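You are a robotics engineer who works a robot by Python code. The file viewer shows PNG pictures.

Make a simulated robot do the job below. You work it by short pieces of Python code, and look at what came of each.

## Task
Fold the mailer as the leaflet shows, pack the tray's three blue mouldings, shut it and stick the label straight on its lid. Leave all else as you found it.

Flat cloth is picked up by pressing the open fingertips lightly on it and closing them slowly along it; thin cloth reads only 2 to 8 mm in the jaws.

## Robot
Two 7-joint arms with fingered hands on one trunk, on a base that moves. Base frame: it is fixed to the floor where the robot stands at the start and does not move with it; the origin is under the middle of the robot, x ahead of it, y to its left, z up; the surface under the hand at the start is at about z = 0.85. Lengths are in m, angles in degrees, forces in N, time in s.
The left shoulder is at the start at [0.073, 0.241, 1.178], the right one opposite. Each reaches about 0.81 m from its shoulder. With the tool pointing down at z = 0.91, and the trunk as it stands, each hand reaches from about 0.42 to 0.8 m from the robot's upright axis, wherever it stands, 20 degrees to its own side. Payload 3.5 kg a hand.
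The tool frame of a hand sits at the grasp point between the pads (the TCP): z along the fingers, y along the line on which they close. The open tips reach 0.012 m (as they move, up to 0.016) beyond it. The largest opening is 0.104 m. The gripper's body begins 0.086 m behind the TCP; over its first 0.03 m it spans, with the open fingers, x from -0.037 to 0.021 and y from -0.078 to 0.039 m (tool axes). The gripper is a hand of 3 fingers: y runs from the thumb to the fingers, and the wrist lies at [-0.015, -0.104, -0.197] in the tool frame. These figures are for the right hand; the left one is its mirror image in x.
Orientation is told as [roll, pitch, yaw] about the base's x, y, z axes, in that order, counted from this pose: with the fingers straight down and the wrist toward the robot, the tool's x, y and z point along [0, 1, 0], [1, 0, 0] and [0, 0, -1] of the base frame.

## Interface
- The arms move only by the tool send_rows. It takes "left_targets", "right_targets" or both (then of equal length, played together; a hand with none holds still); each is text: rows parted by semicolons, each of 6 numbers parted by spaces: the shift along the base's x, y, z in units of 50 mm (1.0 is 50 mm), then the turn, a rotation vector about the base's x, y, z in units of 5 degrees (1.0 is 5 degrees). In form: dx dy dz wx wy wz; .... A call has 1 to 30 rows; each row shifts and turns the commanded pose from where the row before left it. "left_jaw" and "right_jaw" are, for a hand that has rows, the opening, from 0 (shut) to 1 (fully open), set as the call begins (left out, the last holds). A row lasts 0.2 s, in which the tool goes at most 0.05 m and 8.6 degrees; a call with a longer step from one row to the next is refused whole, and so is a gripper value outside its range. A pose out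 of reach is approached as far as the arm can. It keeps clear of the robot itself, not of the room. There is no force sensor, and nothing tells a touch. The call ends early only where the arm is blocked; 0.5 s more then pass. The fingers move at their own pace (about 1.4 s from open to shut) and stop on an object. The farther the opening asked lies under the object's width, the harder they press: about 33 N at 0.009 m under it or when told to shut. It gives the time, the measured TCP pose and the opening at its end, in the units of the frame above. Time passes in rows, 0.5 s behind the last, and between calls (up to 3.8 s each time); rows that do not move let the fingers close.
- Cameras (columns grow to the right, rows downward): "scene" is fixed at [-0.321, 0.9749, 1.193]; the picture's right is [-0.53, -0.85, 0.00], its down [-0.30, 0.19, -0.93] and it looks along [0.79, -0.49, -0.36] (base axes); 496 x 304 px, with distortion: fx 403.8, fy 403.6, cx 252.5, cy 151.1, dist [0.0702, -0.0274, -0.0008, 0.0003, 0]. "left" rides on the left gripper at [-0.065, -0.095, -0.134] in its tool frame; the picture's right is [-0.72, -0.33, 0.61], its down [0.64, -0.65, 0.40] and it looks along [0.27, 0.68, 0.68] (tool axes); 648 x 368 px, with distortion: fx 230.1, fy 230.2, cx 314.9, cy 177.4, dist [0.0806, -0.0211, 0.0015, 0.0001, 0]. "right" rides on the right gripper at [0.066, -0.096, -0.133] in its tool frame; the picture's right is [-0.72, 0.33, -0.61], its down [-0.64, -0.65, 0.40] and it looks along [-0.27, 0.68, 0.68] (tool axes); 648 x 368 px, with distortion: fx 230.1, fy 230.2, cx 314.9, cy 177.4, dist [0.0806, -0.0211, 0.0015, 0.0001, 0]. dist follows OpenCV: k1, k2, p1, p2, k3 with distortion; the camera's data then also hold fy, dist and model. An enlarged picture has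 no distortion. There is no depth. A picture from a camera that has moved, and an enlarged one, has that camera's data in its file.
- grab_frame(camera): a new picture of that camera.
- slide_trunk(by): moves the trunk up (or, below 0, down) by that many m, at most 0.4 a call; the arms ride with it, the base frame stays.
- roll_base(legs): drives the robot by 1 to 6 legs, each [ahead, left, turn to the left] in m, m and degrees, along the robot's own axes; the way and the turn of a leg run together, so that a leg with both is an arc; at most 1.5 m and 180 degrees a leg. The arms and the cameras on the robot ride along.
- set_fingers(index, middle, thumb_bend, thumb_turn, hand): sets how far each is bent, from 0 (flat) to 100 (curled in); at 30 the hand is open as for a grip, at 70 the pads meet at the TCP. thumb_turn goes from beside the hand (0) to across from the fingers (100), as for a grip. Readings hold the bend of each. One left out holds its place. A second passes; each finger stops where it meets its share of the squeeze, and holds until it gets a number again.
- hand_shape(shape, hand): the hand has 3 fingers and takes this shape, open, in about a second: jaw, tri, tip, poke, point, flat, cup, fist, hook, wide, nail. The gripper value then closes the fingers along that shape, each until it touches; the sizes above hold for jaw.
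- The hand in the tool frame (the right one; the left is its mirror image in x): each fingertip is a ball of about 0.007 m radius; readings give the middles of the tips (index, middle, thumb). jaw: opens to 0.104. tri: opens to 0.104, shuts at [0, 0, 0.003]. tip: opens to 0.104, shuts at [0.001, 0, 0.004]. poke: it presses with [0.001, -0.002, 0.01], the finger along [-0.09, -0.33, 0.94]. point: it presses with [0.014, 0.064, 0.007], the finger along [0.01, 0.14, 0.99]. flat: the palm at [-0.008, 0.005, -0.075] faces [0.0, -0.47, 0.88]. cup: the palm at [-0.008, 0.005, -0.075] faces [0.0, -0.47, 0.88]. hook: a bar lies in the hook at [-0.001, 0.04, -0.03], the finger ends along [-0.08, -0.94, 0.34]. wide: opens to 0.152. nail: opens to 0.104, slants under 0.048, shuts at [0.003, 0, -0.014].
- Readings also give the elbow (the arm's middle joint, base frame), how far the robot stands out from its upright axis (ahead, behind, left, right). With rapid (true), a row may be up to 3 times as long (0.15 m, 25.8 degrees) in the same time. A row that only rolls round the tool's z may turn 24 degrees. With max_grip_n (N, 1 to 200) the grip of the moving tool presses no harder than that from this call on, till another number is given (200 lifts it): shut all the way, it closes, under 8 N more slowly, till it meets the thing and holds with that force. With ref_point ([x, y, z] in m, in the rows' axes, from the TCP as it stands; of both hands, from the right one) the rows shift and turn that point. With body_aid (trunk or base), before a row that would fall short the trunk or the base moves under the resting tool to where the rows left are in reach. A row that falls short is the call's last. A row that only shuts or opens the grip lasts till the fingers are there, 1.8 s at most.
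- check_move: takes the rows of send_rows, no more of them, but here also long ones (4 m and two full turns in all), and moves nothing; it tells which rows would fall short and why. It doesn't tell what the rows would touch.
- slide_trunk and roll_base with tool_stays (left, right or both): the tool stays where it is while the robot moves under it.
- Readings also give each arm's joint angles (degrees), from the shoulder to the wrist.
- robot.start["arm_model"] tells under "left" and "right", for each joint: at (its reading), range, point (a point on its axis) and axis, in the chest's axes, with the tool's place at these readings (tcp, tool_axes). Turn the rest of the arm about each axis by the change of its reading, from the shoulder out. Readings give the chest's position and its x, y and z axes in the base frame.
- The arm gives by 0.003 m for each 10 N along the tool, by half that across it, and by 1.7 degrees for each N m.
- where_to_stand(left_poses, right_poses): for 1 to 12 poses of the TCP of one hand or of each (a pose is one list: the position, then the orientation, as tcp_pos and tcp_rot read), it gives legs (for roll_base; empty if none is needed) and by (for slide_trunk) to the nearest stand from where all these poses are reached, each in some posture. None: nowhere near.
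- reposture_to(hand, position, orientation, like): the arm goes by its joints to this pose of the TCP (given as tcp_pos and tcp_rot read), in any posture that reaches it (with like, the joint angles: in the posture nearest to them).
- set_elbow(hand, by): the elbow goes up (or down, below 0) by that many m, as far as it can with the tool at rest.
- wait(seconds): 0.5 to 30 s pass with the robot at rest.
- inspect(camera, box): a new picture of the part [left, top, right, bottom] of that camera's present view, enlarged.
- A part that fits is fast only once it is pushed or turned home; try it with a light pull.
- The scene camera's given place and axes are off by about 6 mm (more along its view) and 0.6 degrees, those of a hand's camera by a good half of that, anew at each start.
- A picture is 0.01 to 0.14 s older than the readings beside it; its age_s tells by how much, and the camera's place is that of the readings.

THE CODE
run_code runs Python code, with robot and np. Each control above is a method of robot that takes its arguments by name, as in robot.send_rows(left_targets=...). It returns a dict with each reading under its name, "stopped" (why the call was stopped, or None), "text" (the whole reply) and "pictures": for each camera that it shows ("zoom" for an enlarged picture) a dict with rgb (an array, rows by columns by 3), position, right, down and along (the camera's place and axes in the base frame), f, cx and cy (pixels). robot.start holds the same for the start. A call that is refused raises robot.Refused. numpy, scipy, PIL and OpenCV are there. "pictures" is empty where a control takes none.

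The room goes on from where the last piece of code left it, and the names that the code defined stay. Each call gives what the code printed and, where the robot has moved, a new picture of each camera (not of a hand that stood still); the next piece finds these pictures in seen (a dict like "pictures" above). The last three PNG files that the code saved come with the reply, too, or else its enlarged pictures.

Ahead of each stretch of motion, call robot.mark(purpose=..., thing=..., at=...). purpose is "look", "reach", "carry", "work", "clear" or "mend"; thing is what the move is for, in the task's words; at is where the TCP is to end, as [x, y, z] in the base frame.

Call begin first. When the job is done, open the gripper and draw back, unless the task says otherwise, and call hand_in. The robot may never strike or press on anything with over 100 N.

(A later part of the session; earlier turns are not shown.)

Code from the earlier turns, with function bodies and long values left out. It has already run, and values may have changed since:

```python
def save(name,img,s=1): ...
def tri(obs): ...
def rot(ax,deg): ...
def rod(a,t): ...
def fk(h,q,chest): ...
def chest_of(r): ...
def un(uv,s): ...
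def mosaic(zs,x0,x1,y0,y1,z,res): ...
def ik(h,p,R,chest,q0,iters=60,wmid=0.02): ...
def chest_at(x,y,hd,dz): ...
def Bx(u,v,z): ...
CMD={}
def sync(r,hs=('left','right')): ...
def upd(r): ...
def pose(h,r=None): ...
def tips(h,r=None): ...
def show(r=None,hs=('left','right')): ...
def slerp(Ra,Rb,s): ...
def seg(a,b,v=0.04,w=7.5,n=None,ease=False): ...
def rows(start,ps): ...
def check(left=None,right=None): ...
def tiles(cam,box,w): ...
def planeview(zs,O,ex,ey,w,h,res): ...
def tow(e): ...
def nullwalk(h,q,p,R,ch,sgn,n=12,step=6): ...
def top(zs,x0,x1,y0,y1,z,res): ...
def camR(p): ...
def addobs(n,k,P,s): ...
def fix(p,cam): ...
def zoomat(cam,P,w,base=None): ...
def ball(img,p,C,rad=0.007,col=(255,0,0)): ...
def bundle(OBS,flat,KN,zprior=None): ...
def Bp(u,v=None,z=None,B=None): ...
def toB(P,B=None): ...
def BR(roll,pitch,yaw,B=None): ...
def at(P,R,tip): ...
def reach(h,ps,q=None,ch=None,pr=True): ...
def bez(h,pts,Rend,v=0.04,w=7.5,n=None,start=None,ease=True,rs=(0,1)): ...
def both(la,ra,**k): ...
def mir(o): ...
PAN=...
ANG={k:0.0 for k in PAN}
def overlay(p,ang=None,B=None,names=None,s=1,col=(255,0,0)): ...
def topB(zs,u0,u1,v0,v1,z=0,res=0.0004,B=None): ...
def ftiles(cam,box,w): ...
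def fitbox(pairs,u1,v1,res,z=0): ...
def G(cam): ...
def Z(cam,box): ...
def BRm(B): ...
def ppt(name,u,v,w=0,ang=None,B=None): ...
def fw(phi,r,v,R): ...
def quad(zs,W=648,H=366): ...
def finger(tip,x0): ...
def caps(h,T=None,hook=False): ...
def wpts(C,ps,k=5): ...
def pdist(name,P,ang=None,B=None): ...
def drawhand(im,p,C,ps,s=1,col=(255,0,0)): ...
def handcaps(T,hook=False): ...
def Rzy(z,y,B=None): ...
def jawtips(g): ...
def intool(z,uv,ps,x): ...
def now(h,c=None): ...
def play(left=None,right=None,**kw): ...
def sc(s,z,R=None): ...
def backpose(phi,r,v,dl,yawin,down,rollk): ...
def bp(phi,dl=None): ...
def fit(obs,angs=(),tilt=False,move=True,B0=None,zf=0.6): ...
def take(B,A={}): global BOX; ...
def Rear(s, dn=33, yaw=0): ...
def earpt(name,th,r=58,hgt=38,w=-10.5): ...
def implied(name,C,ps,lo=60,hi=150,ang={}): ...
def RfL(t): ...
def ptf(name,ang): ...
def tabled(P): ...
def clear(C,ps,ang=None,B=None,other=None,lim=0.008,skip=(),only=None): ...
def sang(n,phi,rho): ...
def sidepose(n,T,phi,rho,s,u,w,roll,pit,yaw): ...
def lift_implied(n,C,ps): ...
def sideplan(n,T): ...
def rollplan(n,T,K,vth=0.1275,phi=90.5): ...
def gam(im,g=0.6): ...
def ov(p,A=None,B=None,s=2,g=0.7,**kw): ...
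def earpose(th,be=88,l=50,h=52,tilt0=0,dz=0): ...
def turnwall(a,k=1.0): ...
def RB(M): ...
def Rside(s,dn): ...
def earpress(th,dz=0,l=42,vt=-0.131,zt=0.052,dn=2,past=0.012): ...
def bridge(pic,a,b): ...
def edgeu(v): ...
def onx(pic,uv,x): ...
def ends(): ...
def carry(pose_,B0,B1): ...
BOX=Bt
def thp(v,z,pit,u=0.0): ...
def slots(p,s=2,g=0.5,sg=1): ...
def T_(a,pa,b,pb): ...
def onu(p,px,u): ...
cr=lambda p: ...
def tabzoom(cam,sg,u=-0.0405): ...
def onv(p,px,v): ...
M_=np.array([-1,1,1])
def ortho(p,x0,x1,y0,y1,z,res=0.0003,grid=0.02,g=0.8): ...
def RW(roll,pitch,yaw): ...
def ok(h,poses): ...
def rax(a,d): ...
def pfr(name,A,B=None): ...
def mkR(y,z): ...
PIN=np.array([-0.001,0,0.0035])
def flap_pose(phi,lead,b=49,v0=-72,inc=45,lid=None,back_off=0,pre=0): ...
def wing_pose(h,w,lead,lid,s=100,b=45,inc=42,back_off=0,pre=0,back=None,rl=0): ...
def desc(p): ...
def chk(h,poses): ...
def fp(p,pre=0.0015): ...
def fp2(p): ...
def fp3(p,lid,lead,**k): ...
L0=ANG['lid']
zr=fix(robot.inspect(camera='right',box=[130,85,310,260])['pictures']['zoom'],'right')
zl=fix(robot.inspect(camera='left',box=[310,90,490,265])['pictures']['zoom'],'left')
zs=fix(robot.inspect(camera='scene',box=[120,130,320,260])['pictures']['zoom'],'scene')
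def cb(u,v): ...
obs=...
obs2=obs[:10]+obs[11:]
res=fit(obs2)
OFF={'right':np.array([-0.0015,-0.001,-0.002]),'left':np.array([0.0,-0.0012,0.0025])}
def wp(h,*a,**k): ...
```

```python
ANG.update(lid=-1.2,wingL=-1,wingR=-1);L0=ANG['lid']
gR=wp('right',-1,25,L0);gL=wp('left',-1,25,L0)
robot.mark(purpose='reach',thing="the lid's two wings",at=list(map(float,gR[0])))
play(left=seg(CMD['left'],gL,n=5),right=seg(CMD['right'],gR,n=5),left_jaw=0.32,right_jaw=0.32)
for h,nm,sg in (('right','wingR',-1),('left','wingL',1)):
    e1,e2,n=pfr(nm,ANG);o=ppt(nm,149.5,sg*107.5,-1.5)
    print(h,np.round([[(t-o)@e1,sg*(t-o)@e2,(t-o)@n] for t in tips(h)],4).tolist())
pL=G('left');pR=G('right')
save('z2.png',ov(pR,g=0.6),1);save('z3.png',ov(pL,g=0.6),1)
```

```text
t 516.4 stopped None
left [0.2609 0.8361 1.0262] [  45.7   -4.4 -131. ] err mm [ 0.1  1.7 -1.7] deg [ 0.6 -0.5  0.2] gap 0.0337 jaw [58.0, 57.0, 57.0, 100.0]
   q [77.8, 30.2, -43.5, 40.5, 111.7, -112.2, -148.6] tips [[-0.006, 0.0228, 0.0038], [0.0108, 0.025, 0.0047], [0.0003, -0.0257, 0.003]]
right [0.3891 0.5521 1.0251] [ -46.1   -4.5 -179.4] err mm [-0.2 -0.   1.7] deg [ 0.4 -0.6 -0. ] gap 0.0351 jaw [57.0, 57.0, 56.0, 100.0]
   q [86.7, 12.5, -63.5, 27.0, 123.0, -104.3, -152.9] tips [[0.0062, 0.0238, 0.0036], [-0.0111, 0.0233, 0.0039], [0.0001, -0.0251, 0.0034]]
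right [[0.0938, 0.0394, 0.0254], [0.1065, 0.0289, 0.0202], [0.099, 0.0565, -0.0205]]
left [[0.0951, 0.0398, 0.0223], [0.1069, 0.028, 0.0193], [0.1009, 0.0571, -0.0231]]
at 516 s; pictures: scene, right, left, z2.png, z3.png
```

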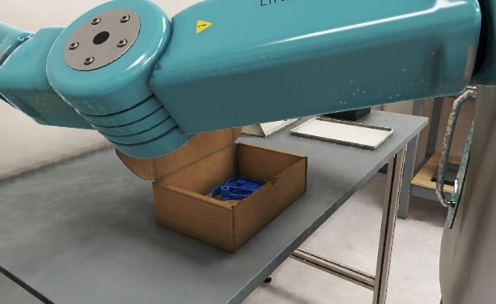

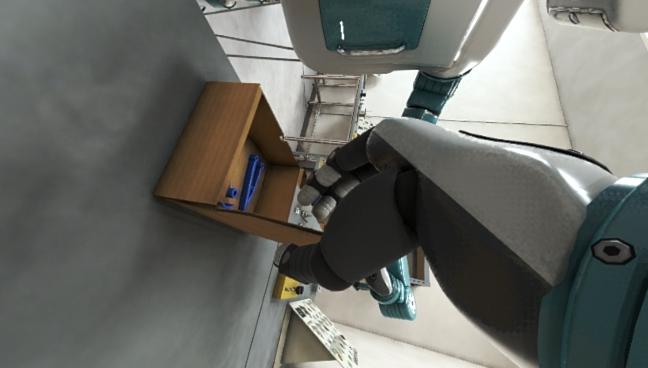

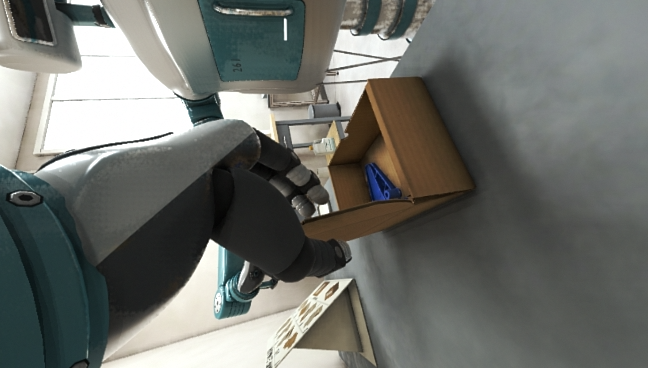

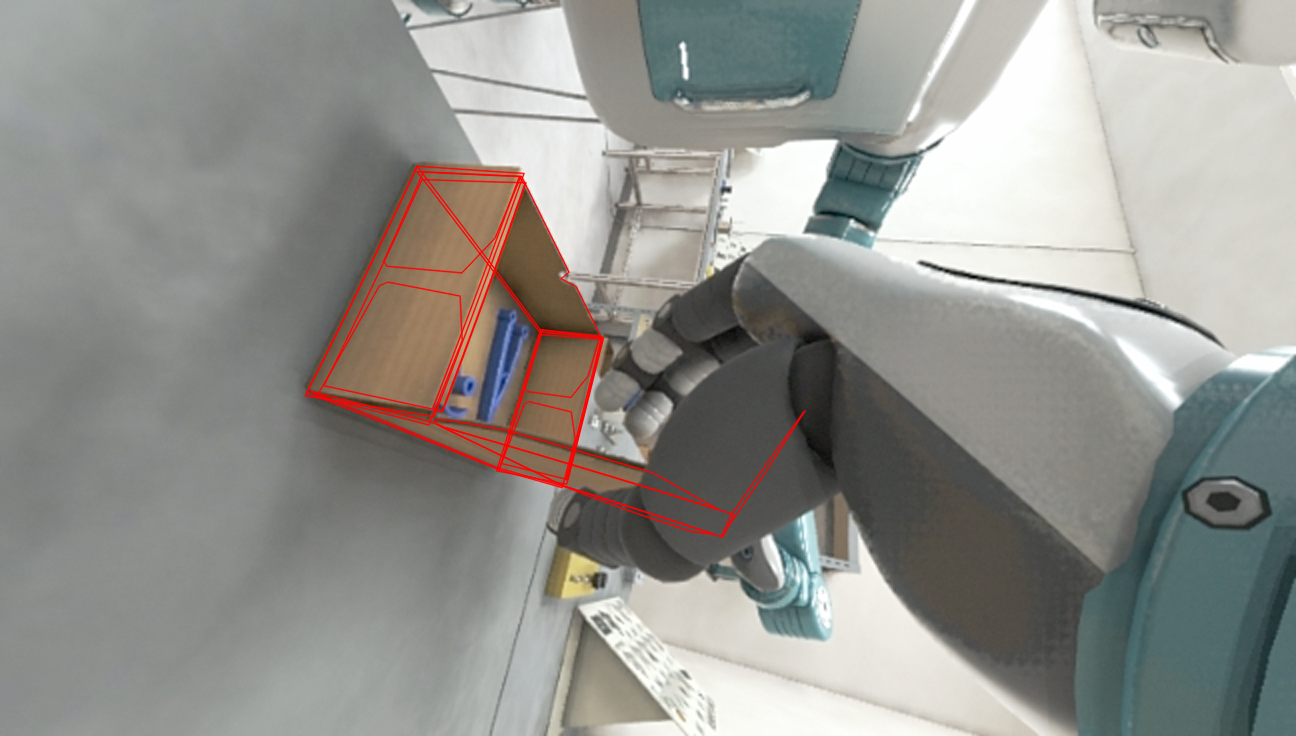

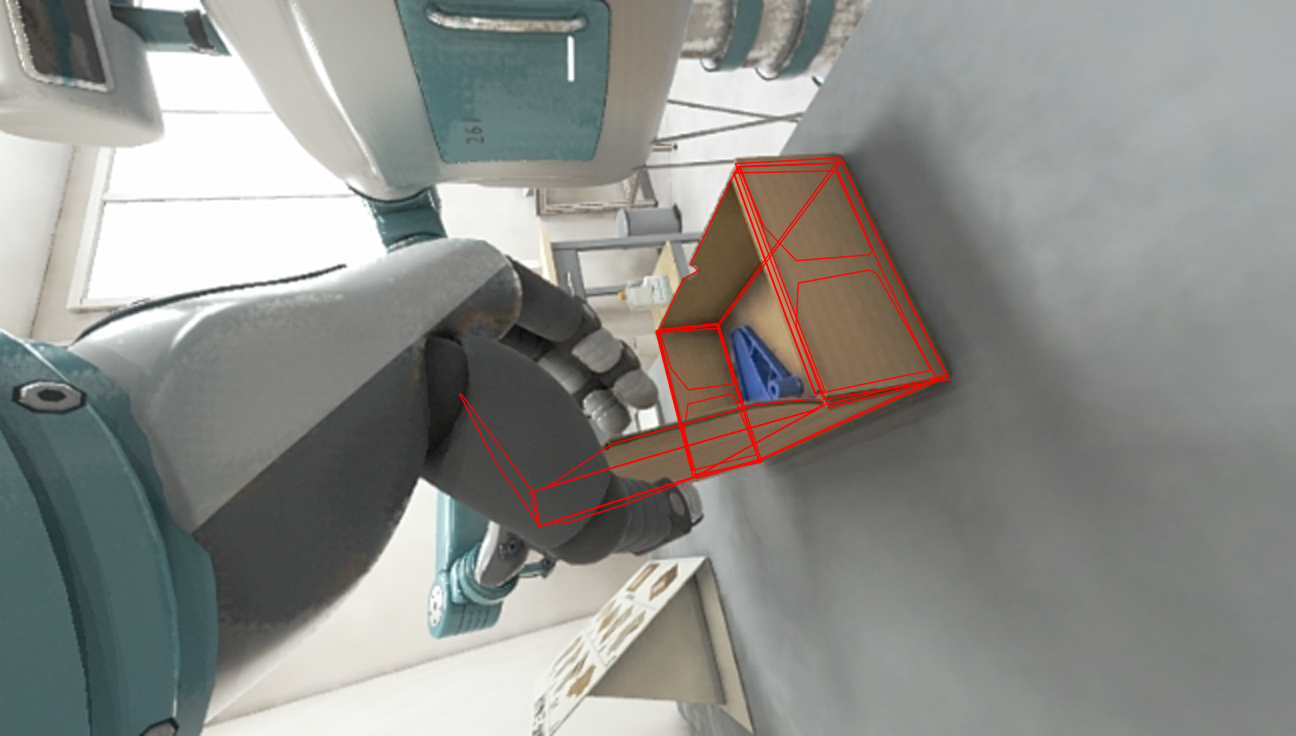

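```python
robot.mark(purpose='work',thing="the lid's two wings (fold)",at=list(map(float,wp('right',96,5,L0)[0])))
play(left=[CMD['left']],right=[CMD['right']],left_jaw=0,right_jaw=0,max_grip_n=22)
def wf(h,w): return wp(h,w,25-20*w/96,L0,pre=0.001)
ws=(5,12,20,28,36,44,52)
play(left=[wf('left',w) for w in ws],right=[wf('right',w) for w in ws])
A=dict(ANG,wingL=52,wingR=52)
pL=G('left');pR=G('right');pS=G('scene')
save('z1.png',ov(pS,A=A,g=0.7),1);save('z2.png',ov(pR,A=A,g=0.6),1);save('z3.png',ov(pL,A=A,g=0.6),1)
```

```text
t 518.4 stopped None
left [0.2605 0.836  1.0258] [  45.6   -4.6 -131.1] err mm [-0.3  1.6 -2.1] deg [ 0.5 -0.3  0.1] gap 0.0005 jaw [71.0, 69.0, 70.0, 100.0]
   q [77.8, 30.2, -43.6, 40.5, 111.7, -112.3, -148.6] tips [[-0.0027, 0.0044, 0.0031], [0.0121, 0.0081, 0.0037], [0.0009, -0.0064, 0.0015]]
right [0.3887 0.5523 1.0251] [ -46.1   -4.4 -179.2] err mm [-0.6  0.2  1.7] deg [ 0.4 -0.7  0.2] gap 0.0038 jaw [72.0, 70.0, 67.0, 100.0]
   q [86.7, 12.5, -63.5, 26.9, 123.0, -104.4, -153.0] tips [[0.0059, 0.0016, 0.0026], [-0.0107, 0.0066, 0.0044], [0.0002, -0.0103, 0.002]]
t 520.5 stopped None
left [0.233  0.8027 1.0277] [ 42.6  -1.9 -89.2] err mm [-1.4  1.3 -3. ] deg [ 0.4  0.3 -0.2] gap 0.0008 jaw [71.0, 69.0, 70.0, 100.0]
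   q [54.4, 56.6, -38.9, 104.6, 103.3, -61.8, -93.1] tips [[-0.0027, 0.0039, 0.0037], [0.0121, 0.0081, 0.0037], [0.0021, -0.0074, 0.0023]]
right [0.3475 0.5539 1.0297] [-43.2  -1.9 138.7] err mm [0.5 0.4 3.5] deg [ 0.  -0.5  0.2] gap 0.0011 jaw [72.0, 70.0, 66.0, 100.0]
   q [79.3, 43.4, -71.5, 100.0, 103.4, -47.2, -86.3] tips [[0.0051, -0.0003, 0.0009], [-0.0128, 0.0047, 0.0036], [-0.0031, -0.011, 0.0015]]
at 520 s; pictures: scene, right, left, z1.png, z2.png, z3.png
```

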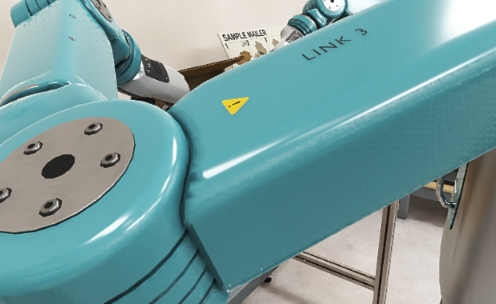

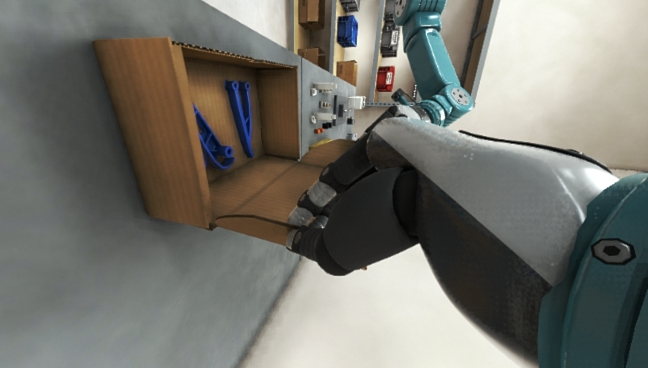

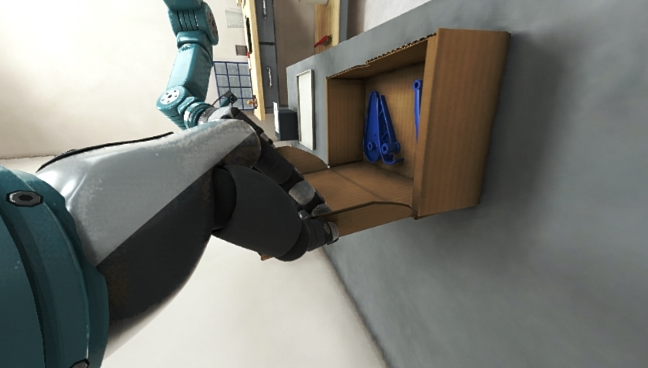

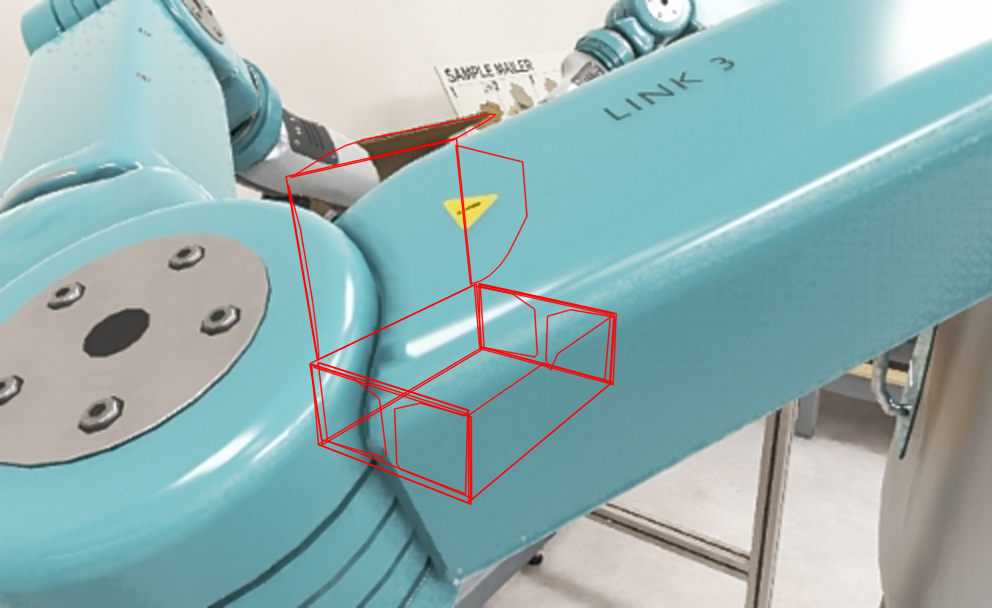

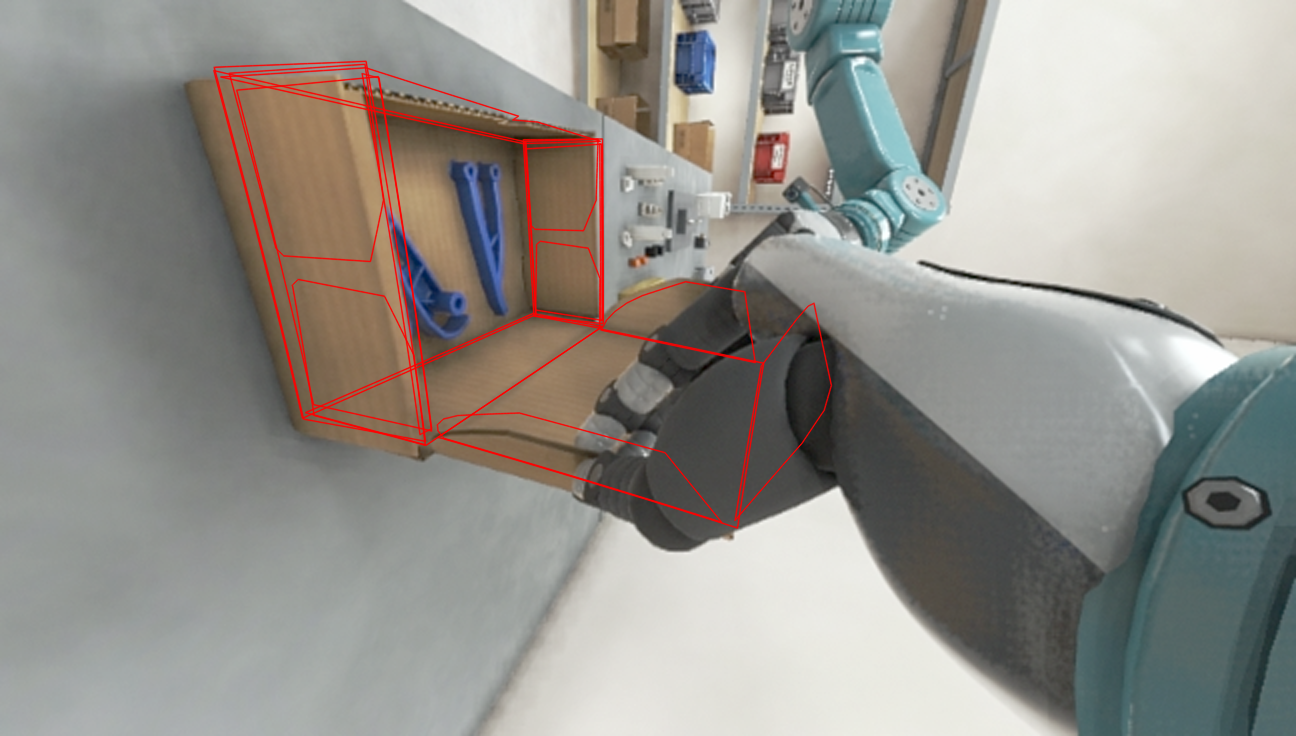

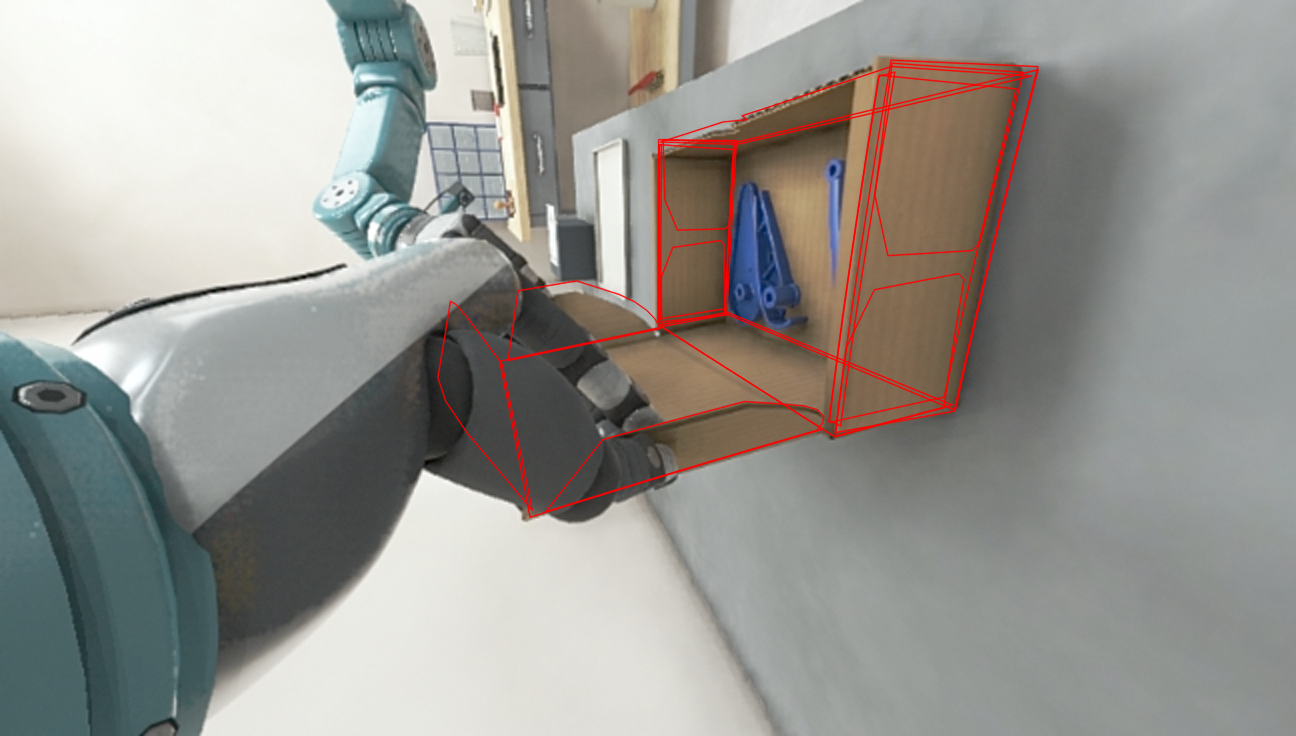

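```python
ws=(60,68,76,83,89,94,97)
play(left=[wf('left',w) for w in ws],right=[wf('right',w) for w in ws])
A=dict(ANG,wingL=94,wingR=94)
pL=G('left');pR=G('right')
save('z2.png',ov(pR,A=A,g=0.6),1);save('z3.png',ov(pL,A=A,g=0.6),1)
```

```text
t 522.4 stopped None
left [0.2418 0.7668 1.0305] [ 42.5   1.3 -53.2] err mm [ 1.2  1.3 -1.1] deg [0.1 0.1 0.4] gap 0.0009 jaw [71.0, 70.0, 70.0, 100.0]
   q [56.3, 49.8, -46.4, 126.9, 47.4, -66.8, -25.4] tips [[-0.0037, 0.0046, 0.0026], [0.0099, 0.0074, 0.0037], [0.0009, -0.0062, 0.0022]]
right [0.3245 0.5832 1.0297] [-42.8   1.4 103.3] err mm [0.7 1.6 2.6] deg [-0.2 -0.3  0.3] gap 0.0009 jaw [72.0, 71.0, 67.0, 100.0]
   q [82.1, 33.2, -77.8, 116.8, 42.4, -60.8, -8.3] tips [[0.0049, 0.0015, 0.0018], [-0.0114, 0.0032, 0.0032], [-0.0001, -0.0101, 0.0018]]
at 523 s; pictures: scene, right, left, z2.png, z3.png
```

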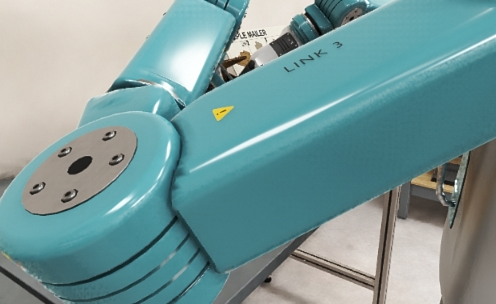

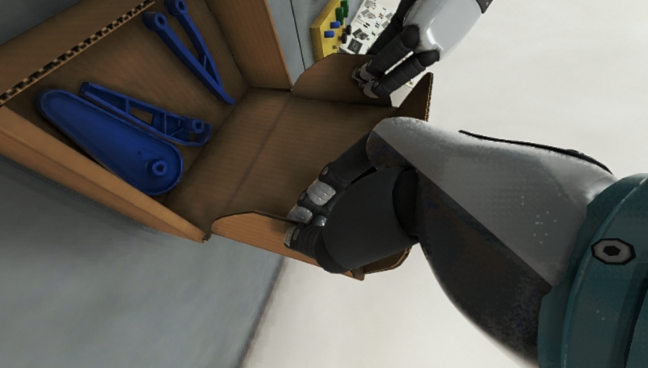

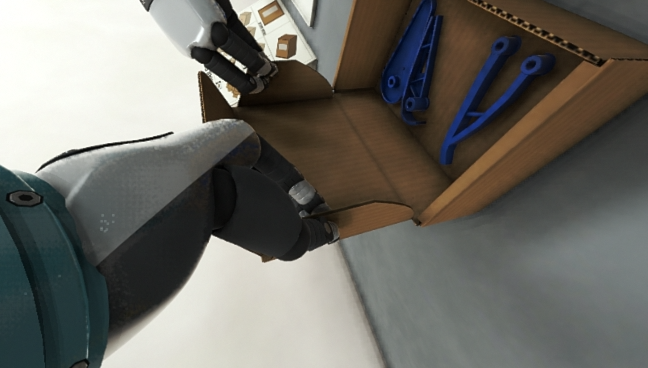

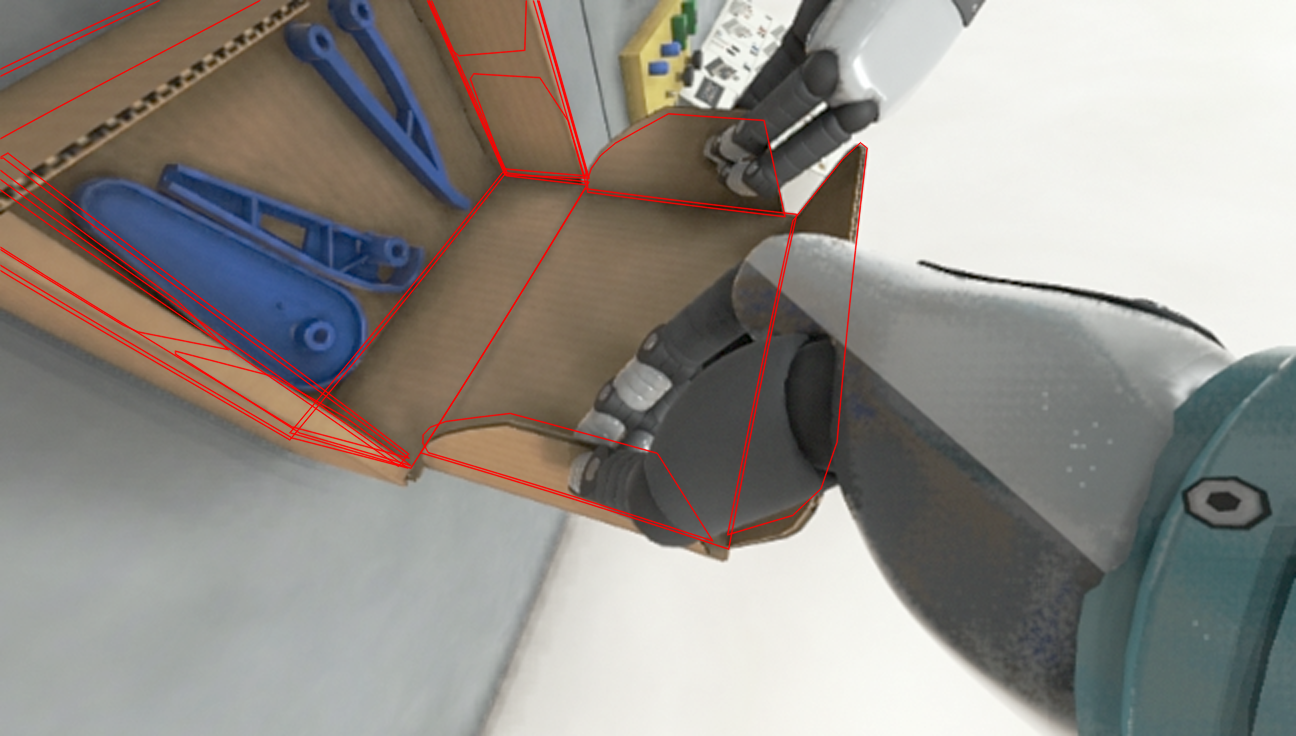

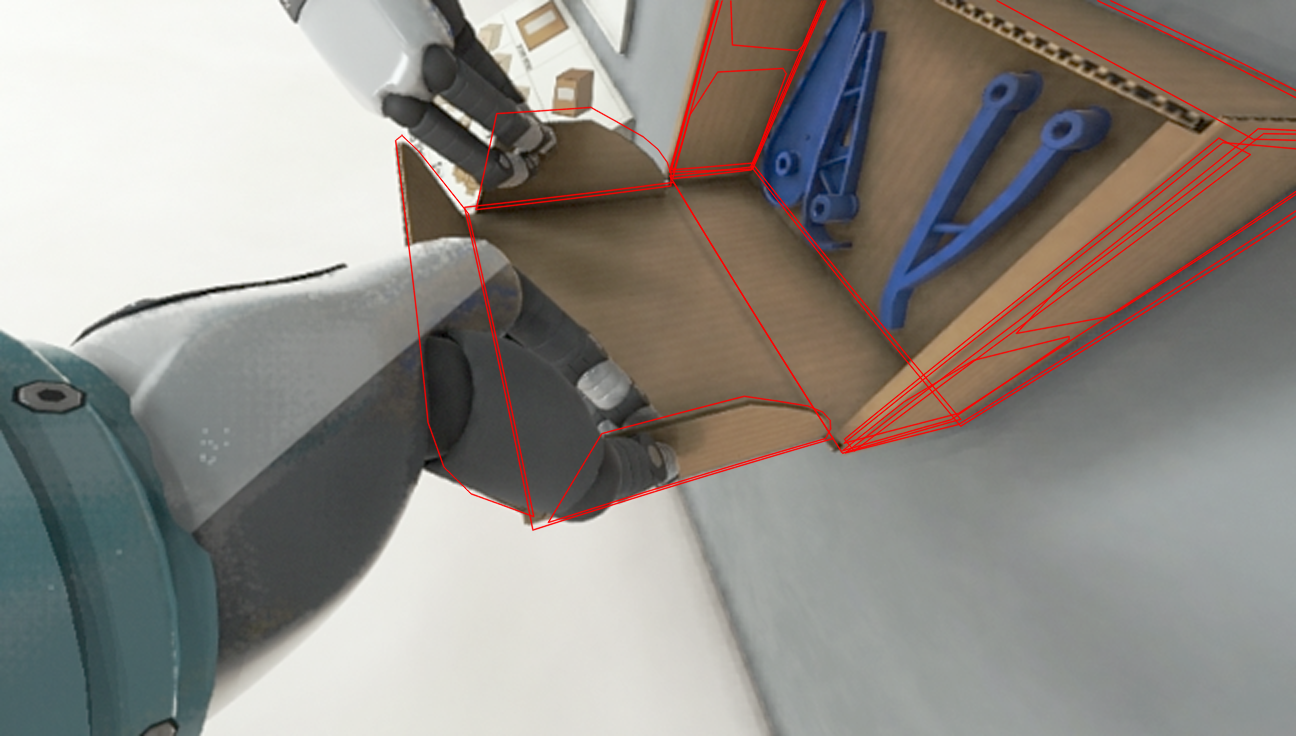

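```python
zr1=fix(robot.inspect(camera='right',box=[170,180,390,300])['pictures']['zoom'],'right')
zr2=fix(robot.inspect(camera='right',box=[230,20,450,140])['pictures']['zoom'],'right')
zl1=fix(robot.inspect(camera='left',box=[245,165,465,285])['pictures']['zoom'],'left')
zl2=fix(robot.inspect(camera='left',box=[185,20,405,140])['pictures']['zoom'],'left')
save('z1.png',np.vstack([gam(zr1['rgb'],0.55),gam(zr2['rgb'],0.55)]),2);save('z2.png',np.vstack([gam(zl1['rgb'],0.55),gam(zl2['rgb'],0.55)]),2)
print(zr1['rgb'].shape)
```

```text
(372, 648, 3)
at 523 s; pictures: z1.png, z2.png
```

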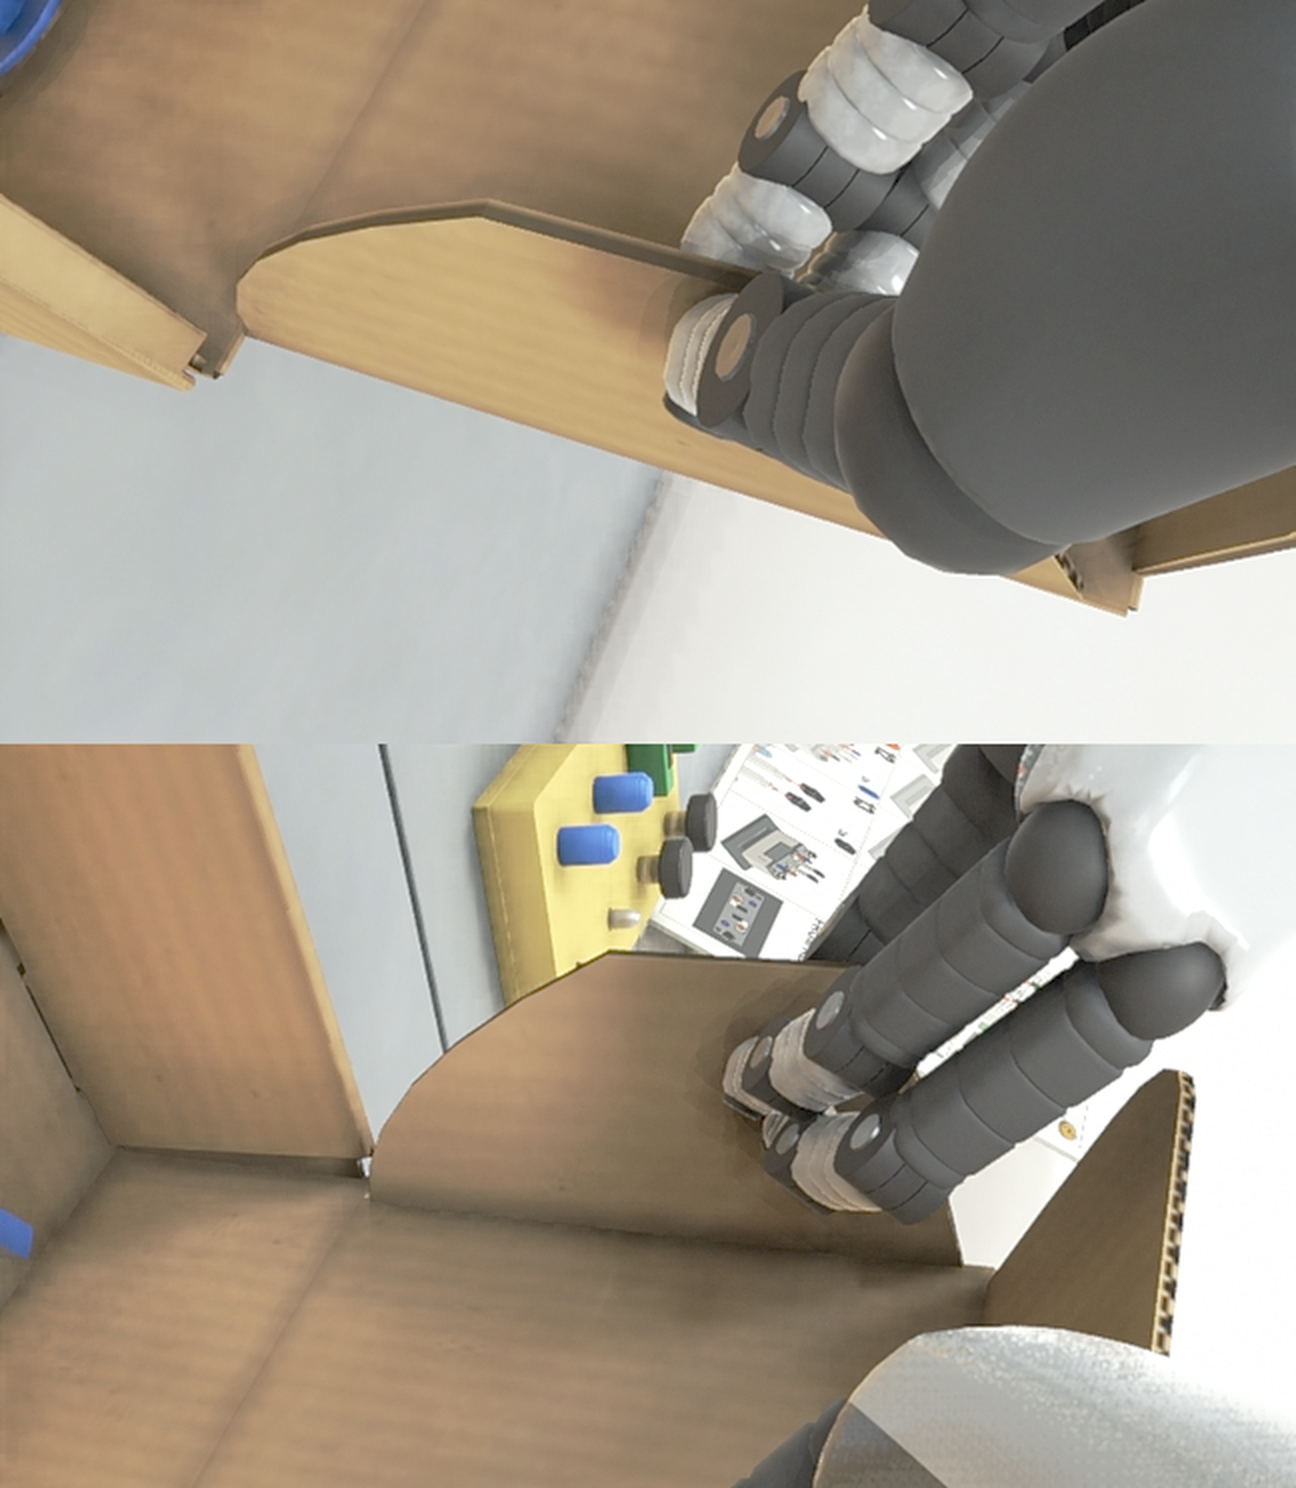

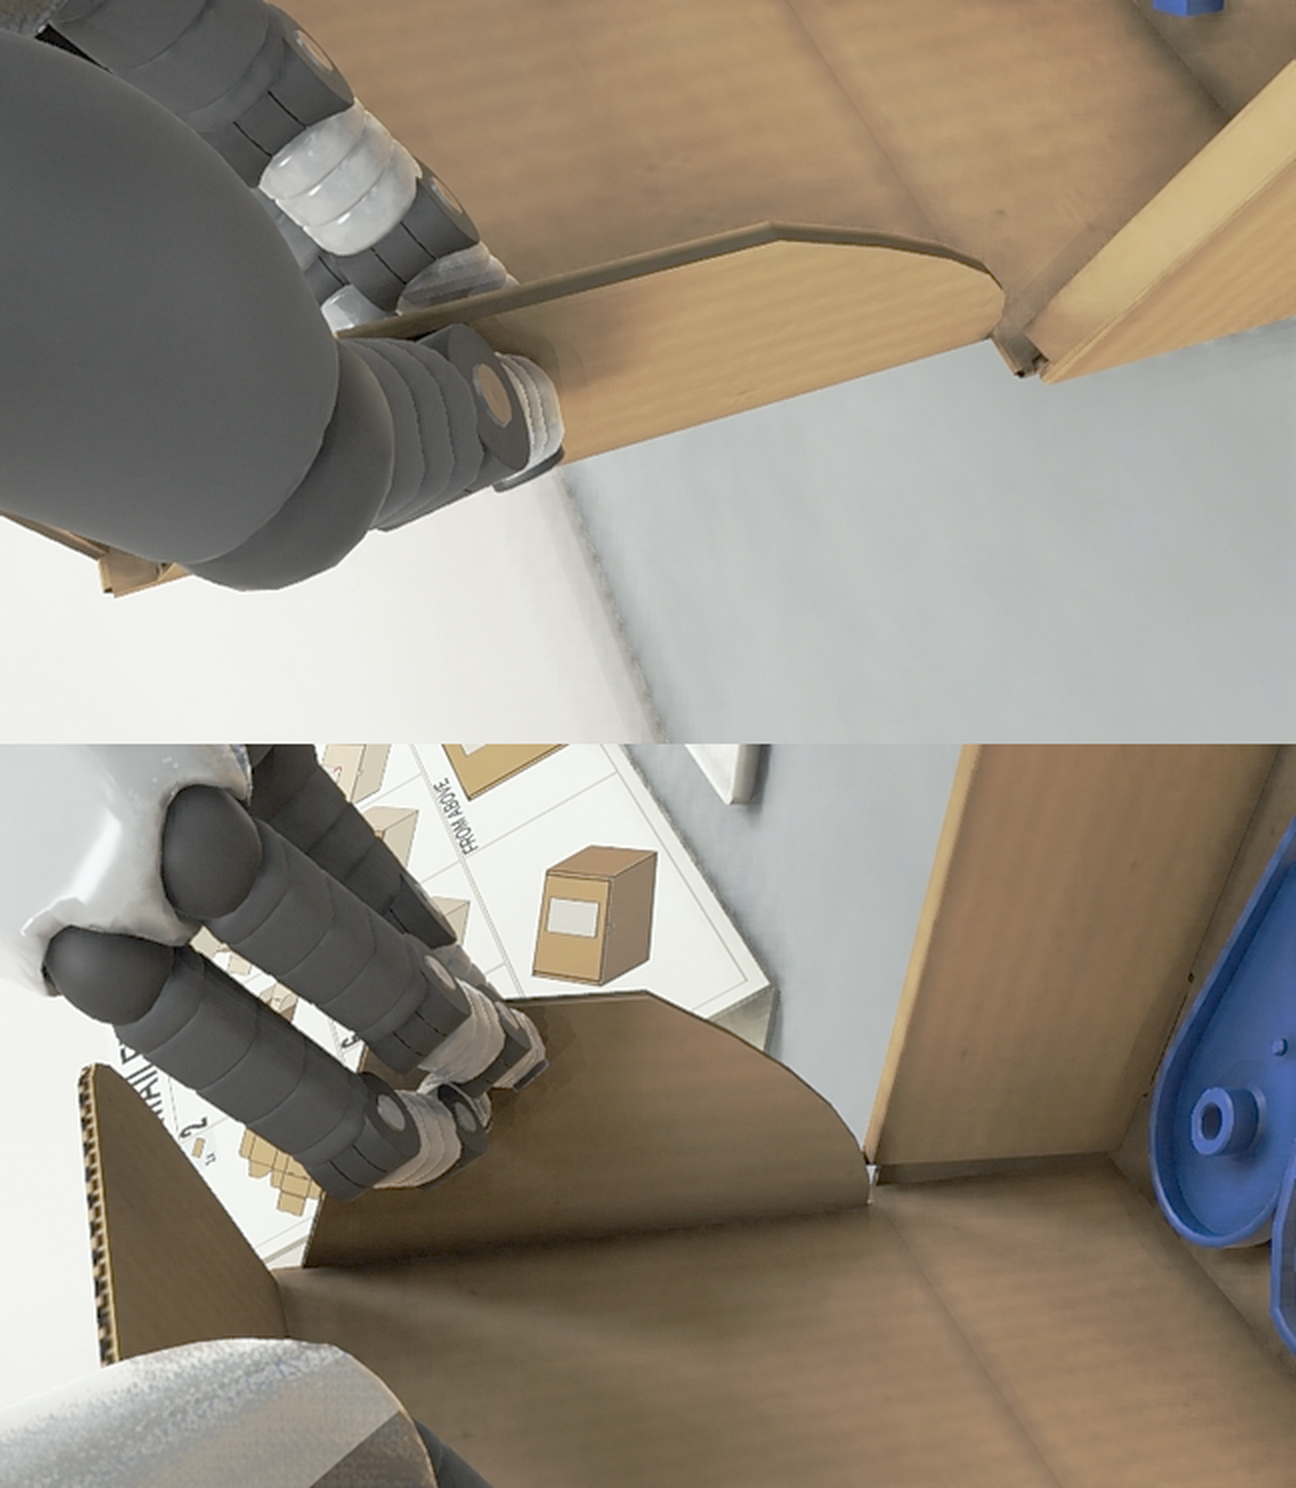

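```python
obs=[(zr1,un((487,200),2),'wingR',(216,-170.7,0)),(zl2,un((648,248),2),'wingR',(216,-170.7,0)),
(zl1,un((770,222),2),'wingL',(216,170.7,0)),(zr2,un((610,207),2),'wingL',(216,170.7,0)),
(zr1,un((1138,608),2),'lid',(298.7,-107.5,-1)),(zl2,un((278,526),2),'lid',(298.7,-107.5,0)),
(zl1,un((105,592),2),'lid',(298.7,107.5,-1)),(zr2,un((992,524),2),'lid',(298.7,107.5,0)),
(zr1,un((246,334),2),'lid',(152,-108,-1)),(zl2,un((869,460),2),'lid',(152,-106,0)),
(zl1,un((992,337),2),'lid',(152,108,-1)),(zr2,un((371,456),2),'lid',(152,106,0)),
(zr1,un((205,335),2),'brR',(74,-199.5,-3)),(zl1,un((1026,331),2),'brL',(74,199.5,-3)),
(zr1,un((193,383),2),'outR',(78,-192,-2)),(zl1,un((1044,380),2),'outL',(78,192,-2)),
(zr2,un((112,400),2),'base',(75,110,0)),(zl2,un((1112,408),2),'base',(75,-110,0)),
(pL,un((1201,131),2),'front',(-148.5,115.5,0)),(pL,un((1228,118),2),'outL',(-78,192,-2)),
(zr2,un((1178,326),2),'flap',(364,92,0)),(zl2,un((97,320),2),'flap',(364,-92,0))]
ANG.update(wingL=92,wingR=92)
res=fit(obs,angs=('lid','wingL','wingR','back','flap'),tilt=True,zf=0.05)
print(toB(res[0]['C']))
A1=dict(ANG,**res[1]);B1=res[0]
for h,nm,sg in (('right','wingR',-1),('left','wingL',1)):
    e1,e2,n=pfr(nm,A1,B1);o=ppt(nm,149.5,sg*107.5,-1.5,A1,B1)
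    print(h,np.round([[(t-o)@e1,sg*(t-o)@e2,(t-o)@n] for t in tips(h)],4).tolist())
for a,b in [((zr1,(487,200)),(zl2,(648,248))),((zl1,(770,222)),(zr2,(610,207))),((zr1,(1138,608)),(zl2,(278,526))),((zl1,(105,592)),(zr2,(992,524))),((zr1,(246,334)),(zl2,(869,460))),((zl1,(992,337)),(zr2,(371,456)))]:
    P,e=tri([(a[0],un(a[1],2)),(b[0],un(b[1],2))]);print(np.round(toB(P,B1)*1000,1),np.round(e,1).tolist())
```

```text
res [1.9 0.  0.5 2.7 1.3 1.1 2.9 0.6 1.7 1.9 0.4 0.5 3.2 0.8 1.2 1.3 2.1 3.3 2.1 0.8 0.8 1.6]
C [0.2462 0.6524 0.8553] th 26.7 pi 2.0 ro 0.2 {'lid': 2.0, 'wingL': 88.2, 'wingR': 97.7, 'back': 85.0, 'flap': 67.9}
[ 0.0016 -0.0049  0.0023]
right [[0.0971, 0.0581, 0.0052], [0.1082, 0.0459, 0.0058], [0.1009, 0.0559, -0.0066]]
left [[0.0984, 0.0464, 0.0088], [0.1077, 0.036, 0.0095], [0.1021, 0.0459, -0.0023]]
[ 28.2 -97.8 138.9] [[3.5, 1.6], [2.0, -1.2]]
[ 25.8 107.9 140.7] [[4.0, -2.0], [2.3, 1.5]]
[  98.  -108.2  217.3] [[-2.4, -0.8], [-1.5, 0.2]]
[ 95.7 106.5 218.7] [[5.6, -1.7], [3.8, 0.4]]
[  86.4 -108.9   69.3] [[3.7, 1.7], [2.2, -1.5]]
[ 85.2 107.6  70.6] [[1.8, -0.9], [1.1, 0.8]]
at 523 s; pictures: none, as the robot has not moved
```

```python
take(*res); Bt=dict(BOX)
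H0=ppt('lid',149.5,0,-1.5)   # hinge point (with the fitted tilt)
BOX['C'][2]=0.853; BOX.pop('pi',None); BOX.pop('ro',None)
ANG['lid']=0.0
print(toB(H0),toB(ppt('lid',149.5,0,-1.5)))
eu=Bp(1,0,0)-Bp(0,0,0); ev=Bp(0,1,0)-Bp(0,0,0)
es=pfr('lid',ANG)[0]
S0={h:CMD[h] for h in CMD}
def swing(h,a):
    P,R=S0[h]
    f=min(1,a/15)
    if h=='left':
        pin=P+R@(PIN*M_); R=rax(es,5*f)@R; P=pin-R@(PIN*M_)-0.001*f*ev
    Q=rax(ev,-a)
    return (H0+Q@(P-H0),Q@R)
# sign test of the extra lead on the left
print(np.round(toB(BOX['C']+S0['left'][1][:,1]),3),np.round(toB(BOX['C']+(rax(es,5)@S0['left'][1])[:,1]),3))
for h in ('right','left'):
    C=caps(h)
    for a in (25,40,46,50):
        p=swing(h,a);A=dict(ANG,lid=a)
        p=(p[0]+(np.array([0,0,0.003]) if h=='right' else np.array([0,0,-0.001])),p[1])
        print(h,a,desc(p),{k:v for k,v in clear(C,p,A,BOX,lim=0.014).items() if 'wing' not in k})
    print(chk(h,[swing(h,a) for a in (10,20,30,40,48)])[:60])
```

```text
[ 0.0829 -0.      0.0712] [ 0.0829 -0.      0.0712]
[ 0.17  -0.985 -0.02 ] [ 0.255 -0.967 -0.027]
right 25 [ -2. -98. 148.] wrist [-203. -165.  217.] {}
right 40 [-18. -98. 124.] wrist [-230. -165.  138.] {}
right 46 [-23. -98. 113.] wrist [-235. -165.  105.] {}
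right 50 [-25. -98. 106.] wrist [-236. -165.   83.] {'thumb1-front': 13.3, 'thumb1-outR': 12.4, 'thumb1-brR': 10.5, 'thumb1-inR': 11.9}
every row is in reach
right fingertips at the last pose, as 
left 25 [  4. 102. 152.] wrist [-199.  165.  221.] {'knuckles-flap': 13.2, 'middle1-flap': 11.8}
left 40 [-15. 102. 129.] wrist [-228.  165.  143.] {'knuckles-flap': 13.4, 'middle1-flap': 11.9}
left 46 [-20. 102. 118.] wrist [-234.  165.  110.] {'knuckles-flap': 13.4, 'middle1-flap': 11.9}
left 50 [-23. 102. 111.] wrist [-236.  165.   88.] {'knuckles-flap': 13.5, 'middle1-flap': 11.9}
every row is in reach
left fingertips at the last pose, as n
at 523 s; pictures: scene
```

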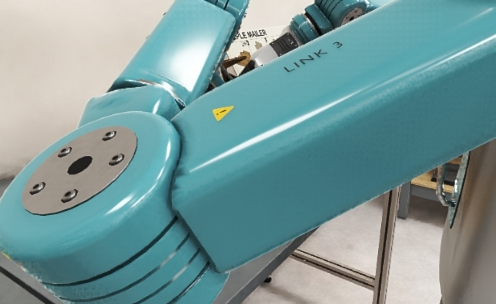

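```python
robot.mark(purpose='work',thing='lid (swing forward, wings inside)',at=list(map(float,swing('right',50)[0])))
aa=(3,8,14,20,27)
play(left=[swing('left',a) for a in aa],right=[swing('right',a) for a in aa])
A=dict(ANG,lid=27)
pL=G('left');pR=G('right')
save('z2.png',ov(pR,A=A,g=0.55),1);save('z3.png',ov(pL,A=A,g=0.55),1)
zr1=fix(robot.inspect(camera='right',box=[130,150,350,280])['pictures']['zoom'],'right')
zl1=fix(robot.inspect(camera='left',box=[285,140,505,270])['pictures']['zoom'],'left')
save('z1.png',np.hstack([gam(zl1['rgb'],0.55),gam(zr1['rgb'],0.55)]),1)
```

```text
t 524.0 stopped None
left [0.1984 0.7435 1.0023] [ 68.5  -5.2 -49.3] err mm [-2.9 -0.8 -0.8] deg [-0.1  0.2  0.1] gap 0.0009 jaw [71.0, 70.0, 70.0, 100.0]
   q [28.4, 51.5, -51.1, 142.2, -12.9, -57.2, -10.2] tips [[-0.0045, 0.0038, 0.0021], [0.0105, 0.0064, 0.0039], [0.0017, -0.007, 0.0024]]
right [0.2861 0.5643 0.9998] [-69.1  -4.8 104. ] err mm [-0.4  1.5  4.5] deg [-0.3 -0.4  0.1] gap 0.0005 jaw [72.0, 71.0, 67.0, 100.0]
   q [61.0, 37.5, -84.3, 131.1, -13.3, -60.9, 2.2] tips [[0.0049, 0.0015, 0.0018], [-0.0114, 0.0032, 0.0032], [-0.0001, -0.0101, 0.0018]]
at 524 s; pictures: scene, right, left, z2.png, z3.png, z1.png
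```

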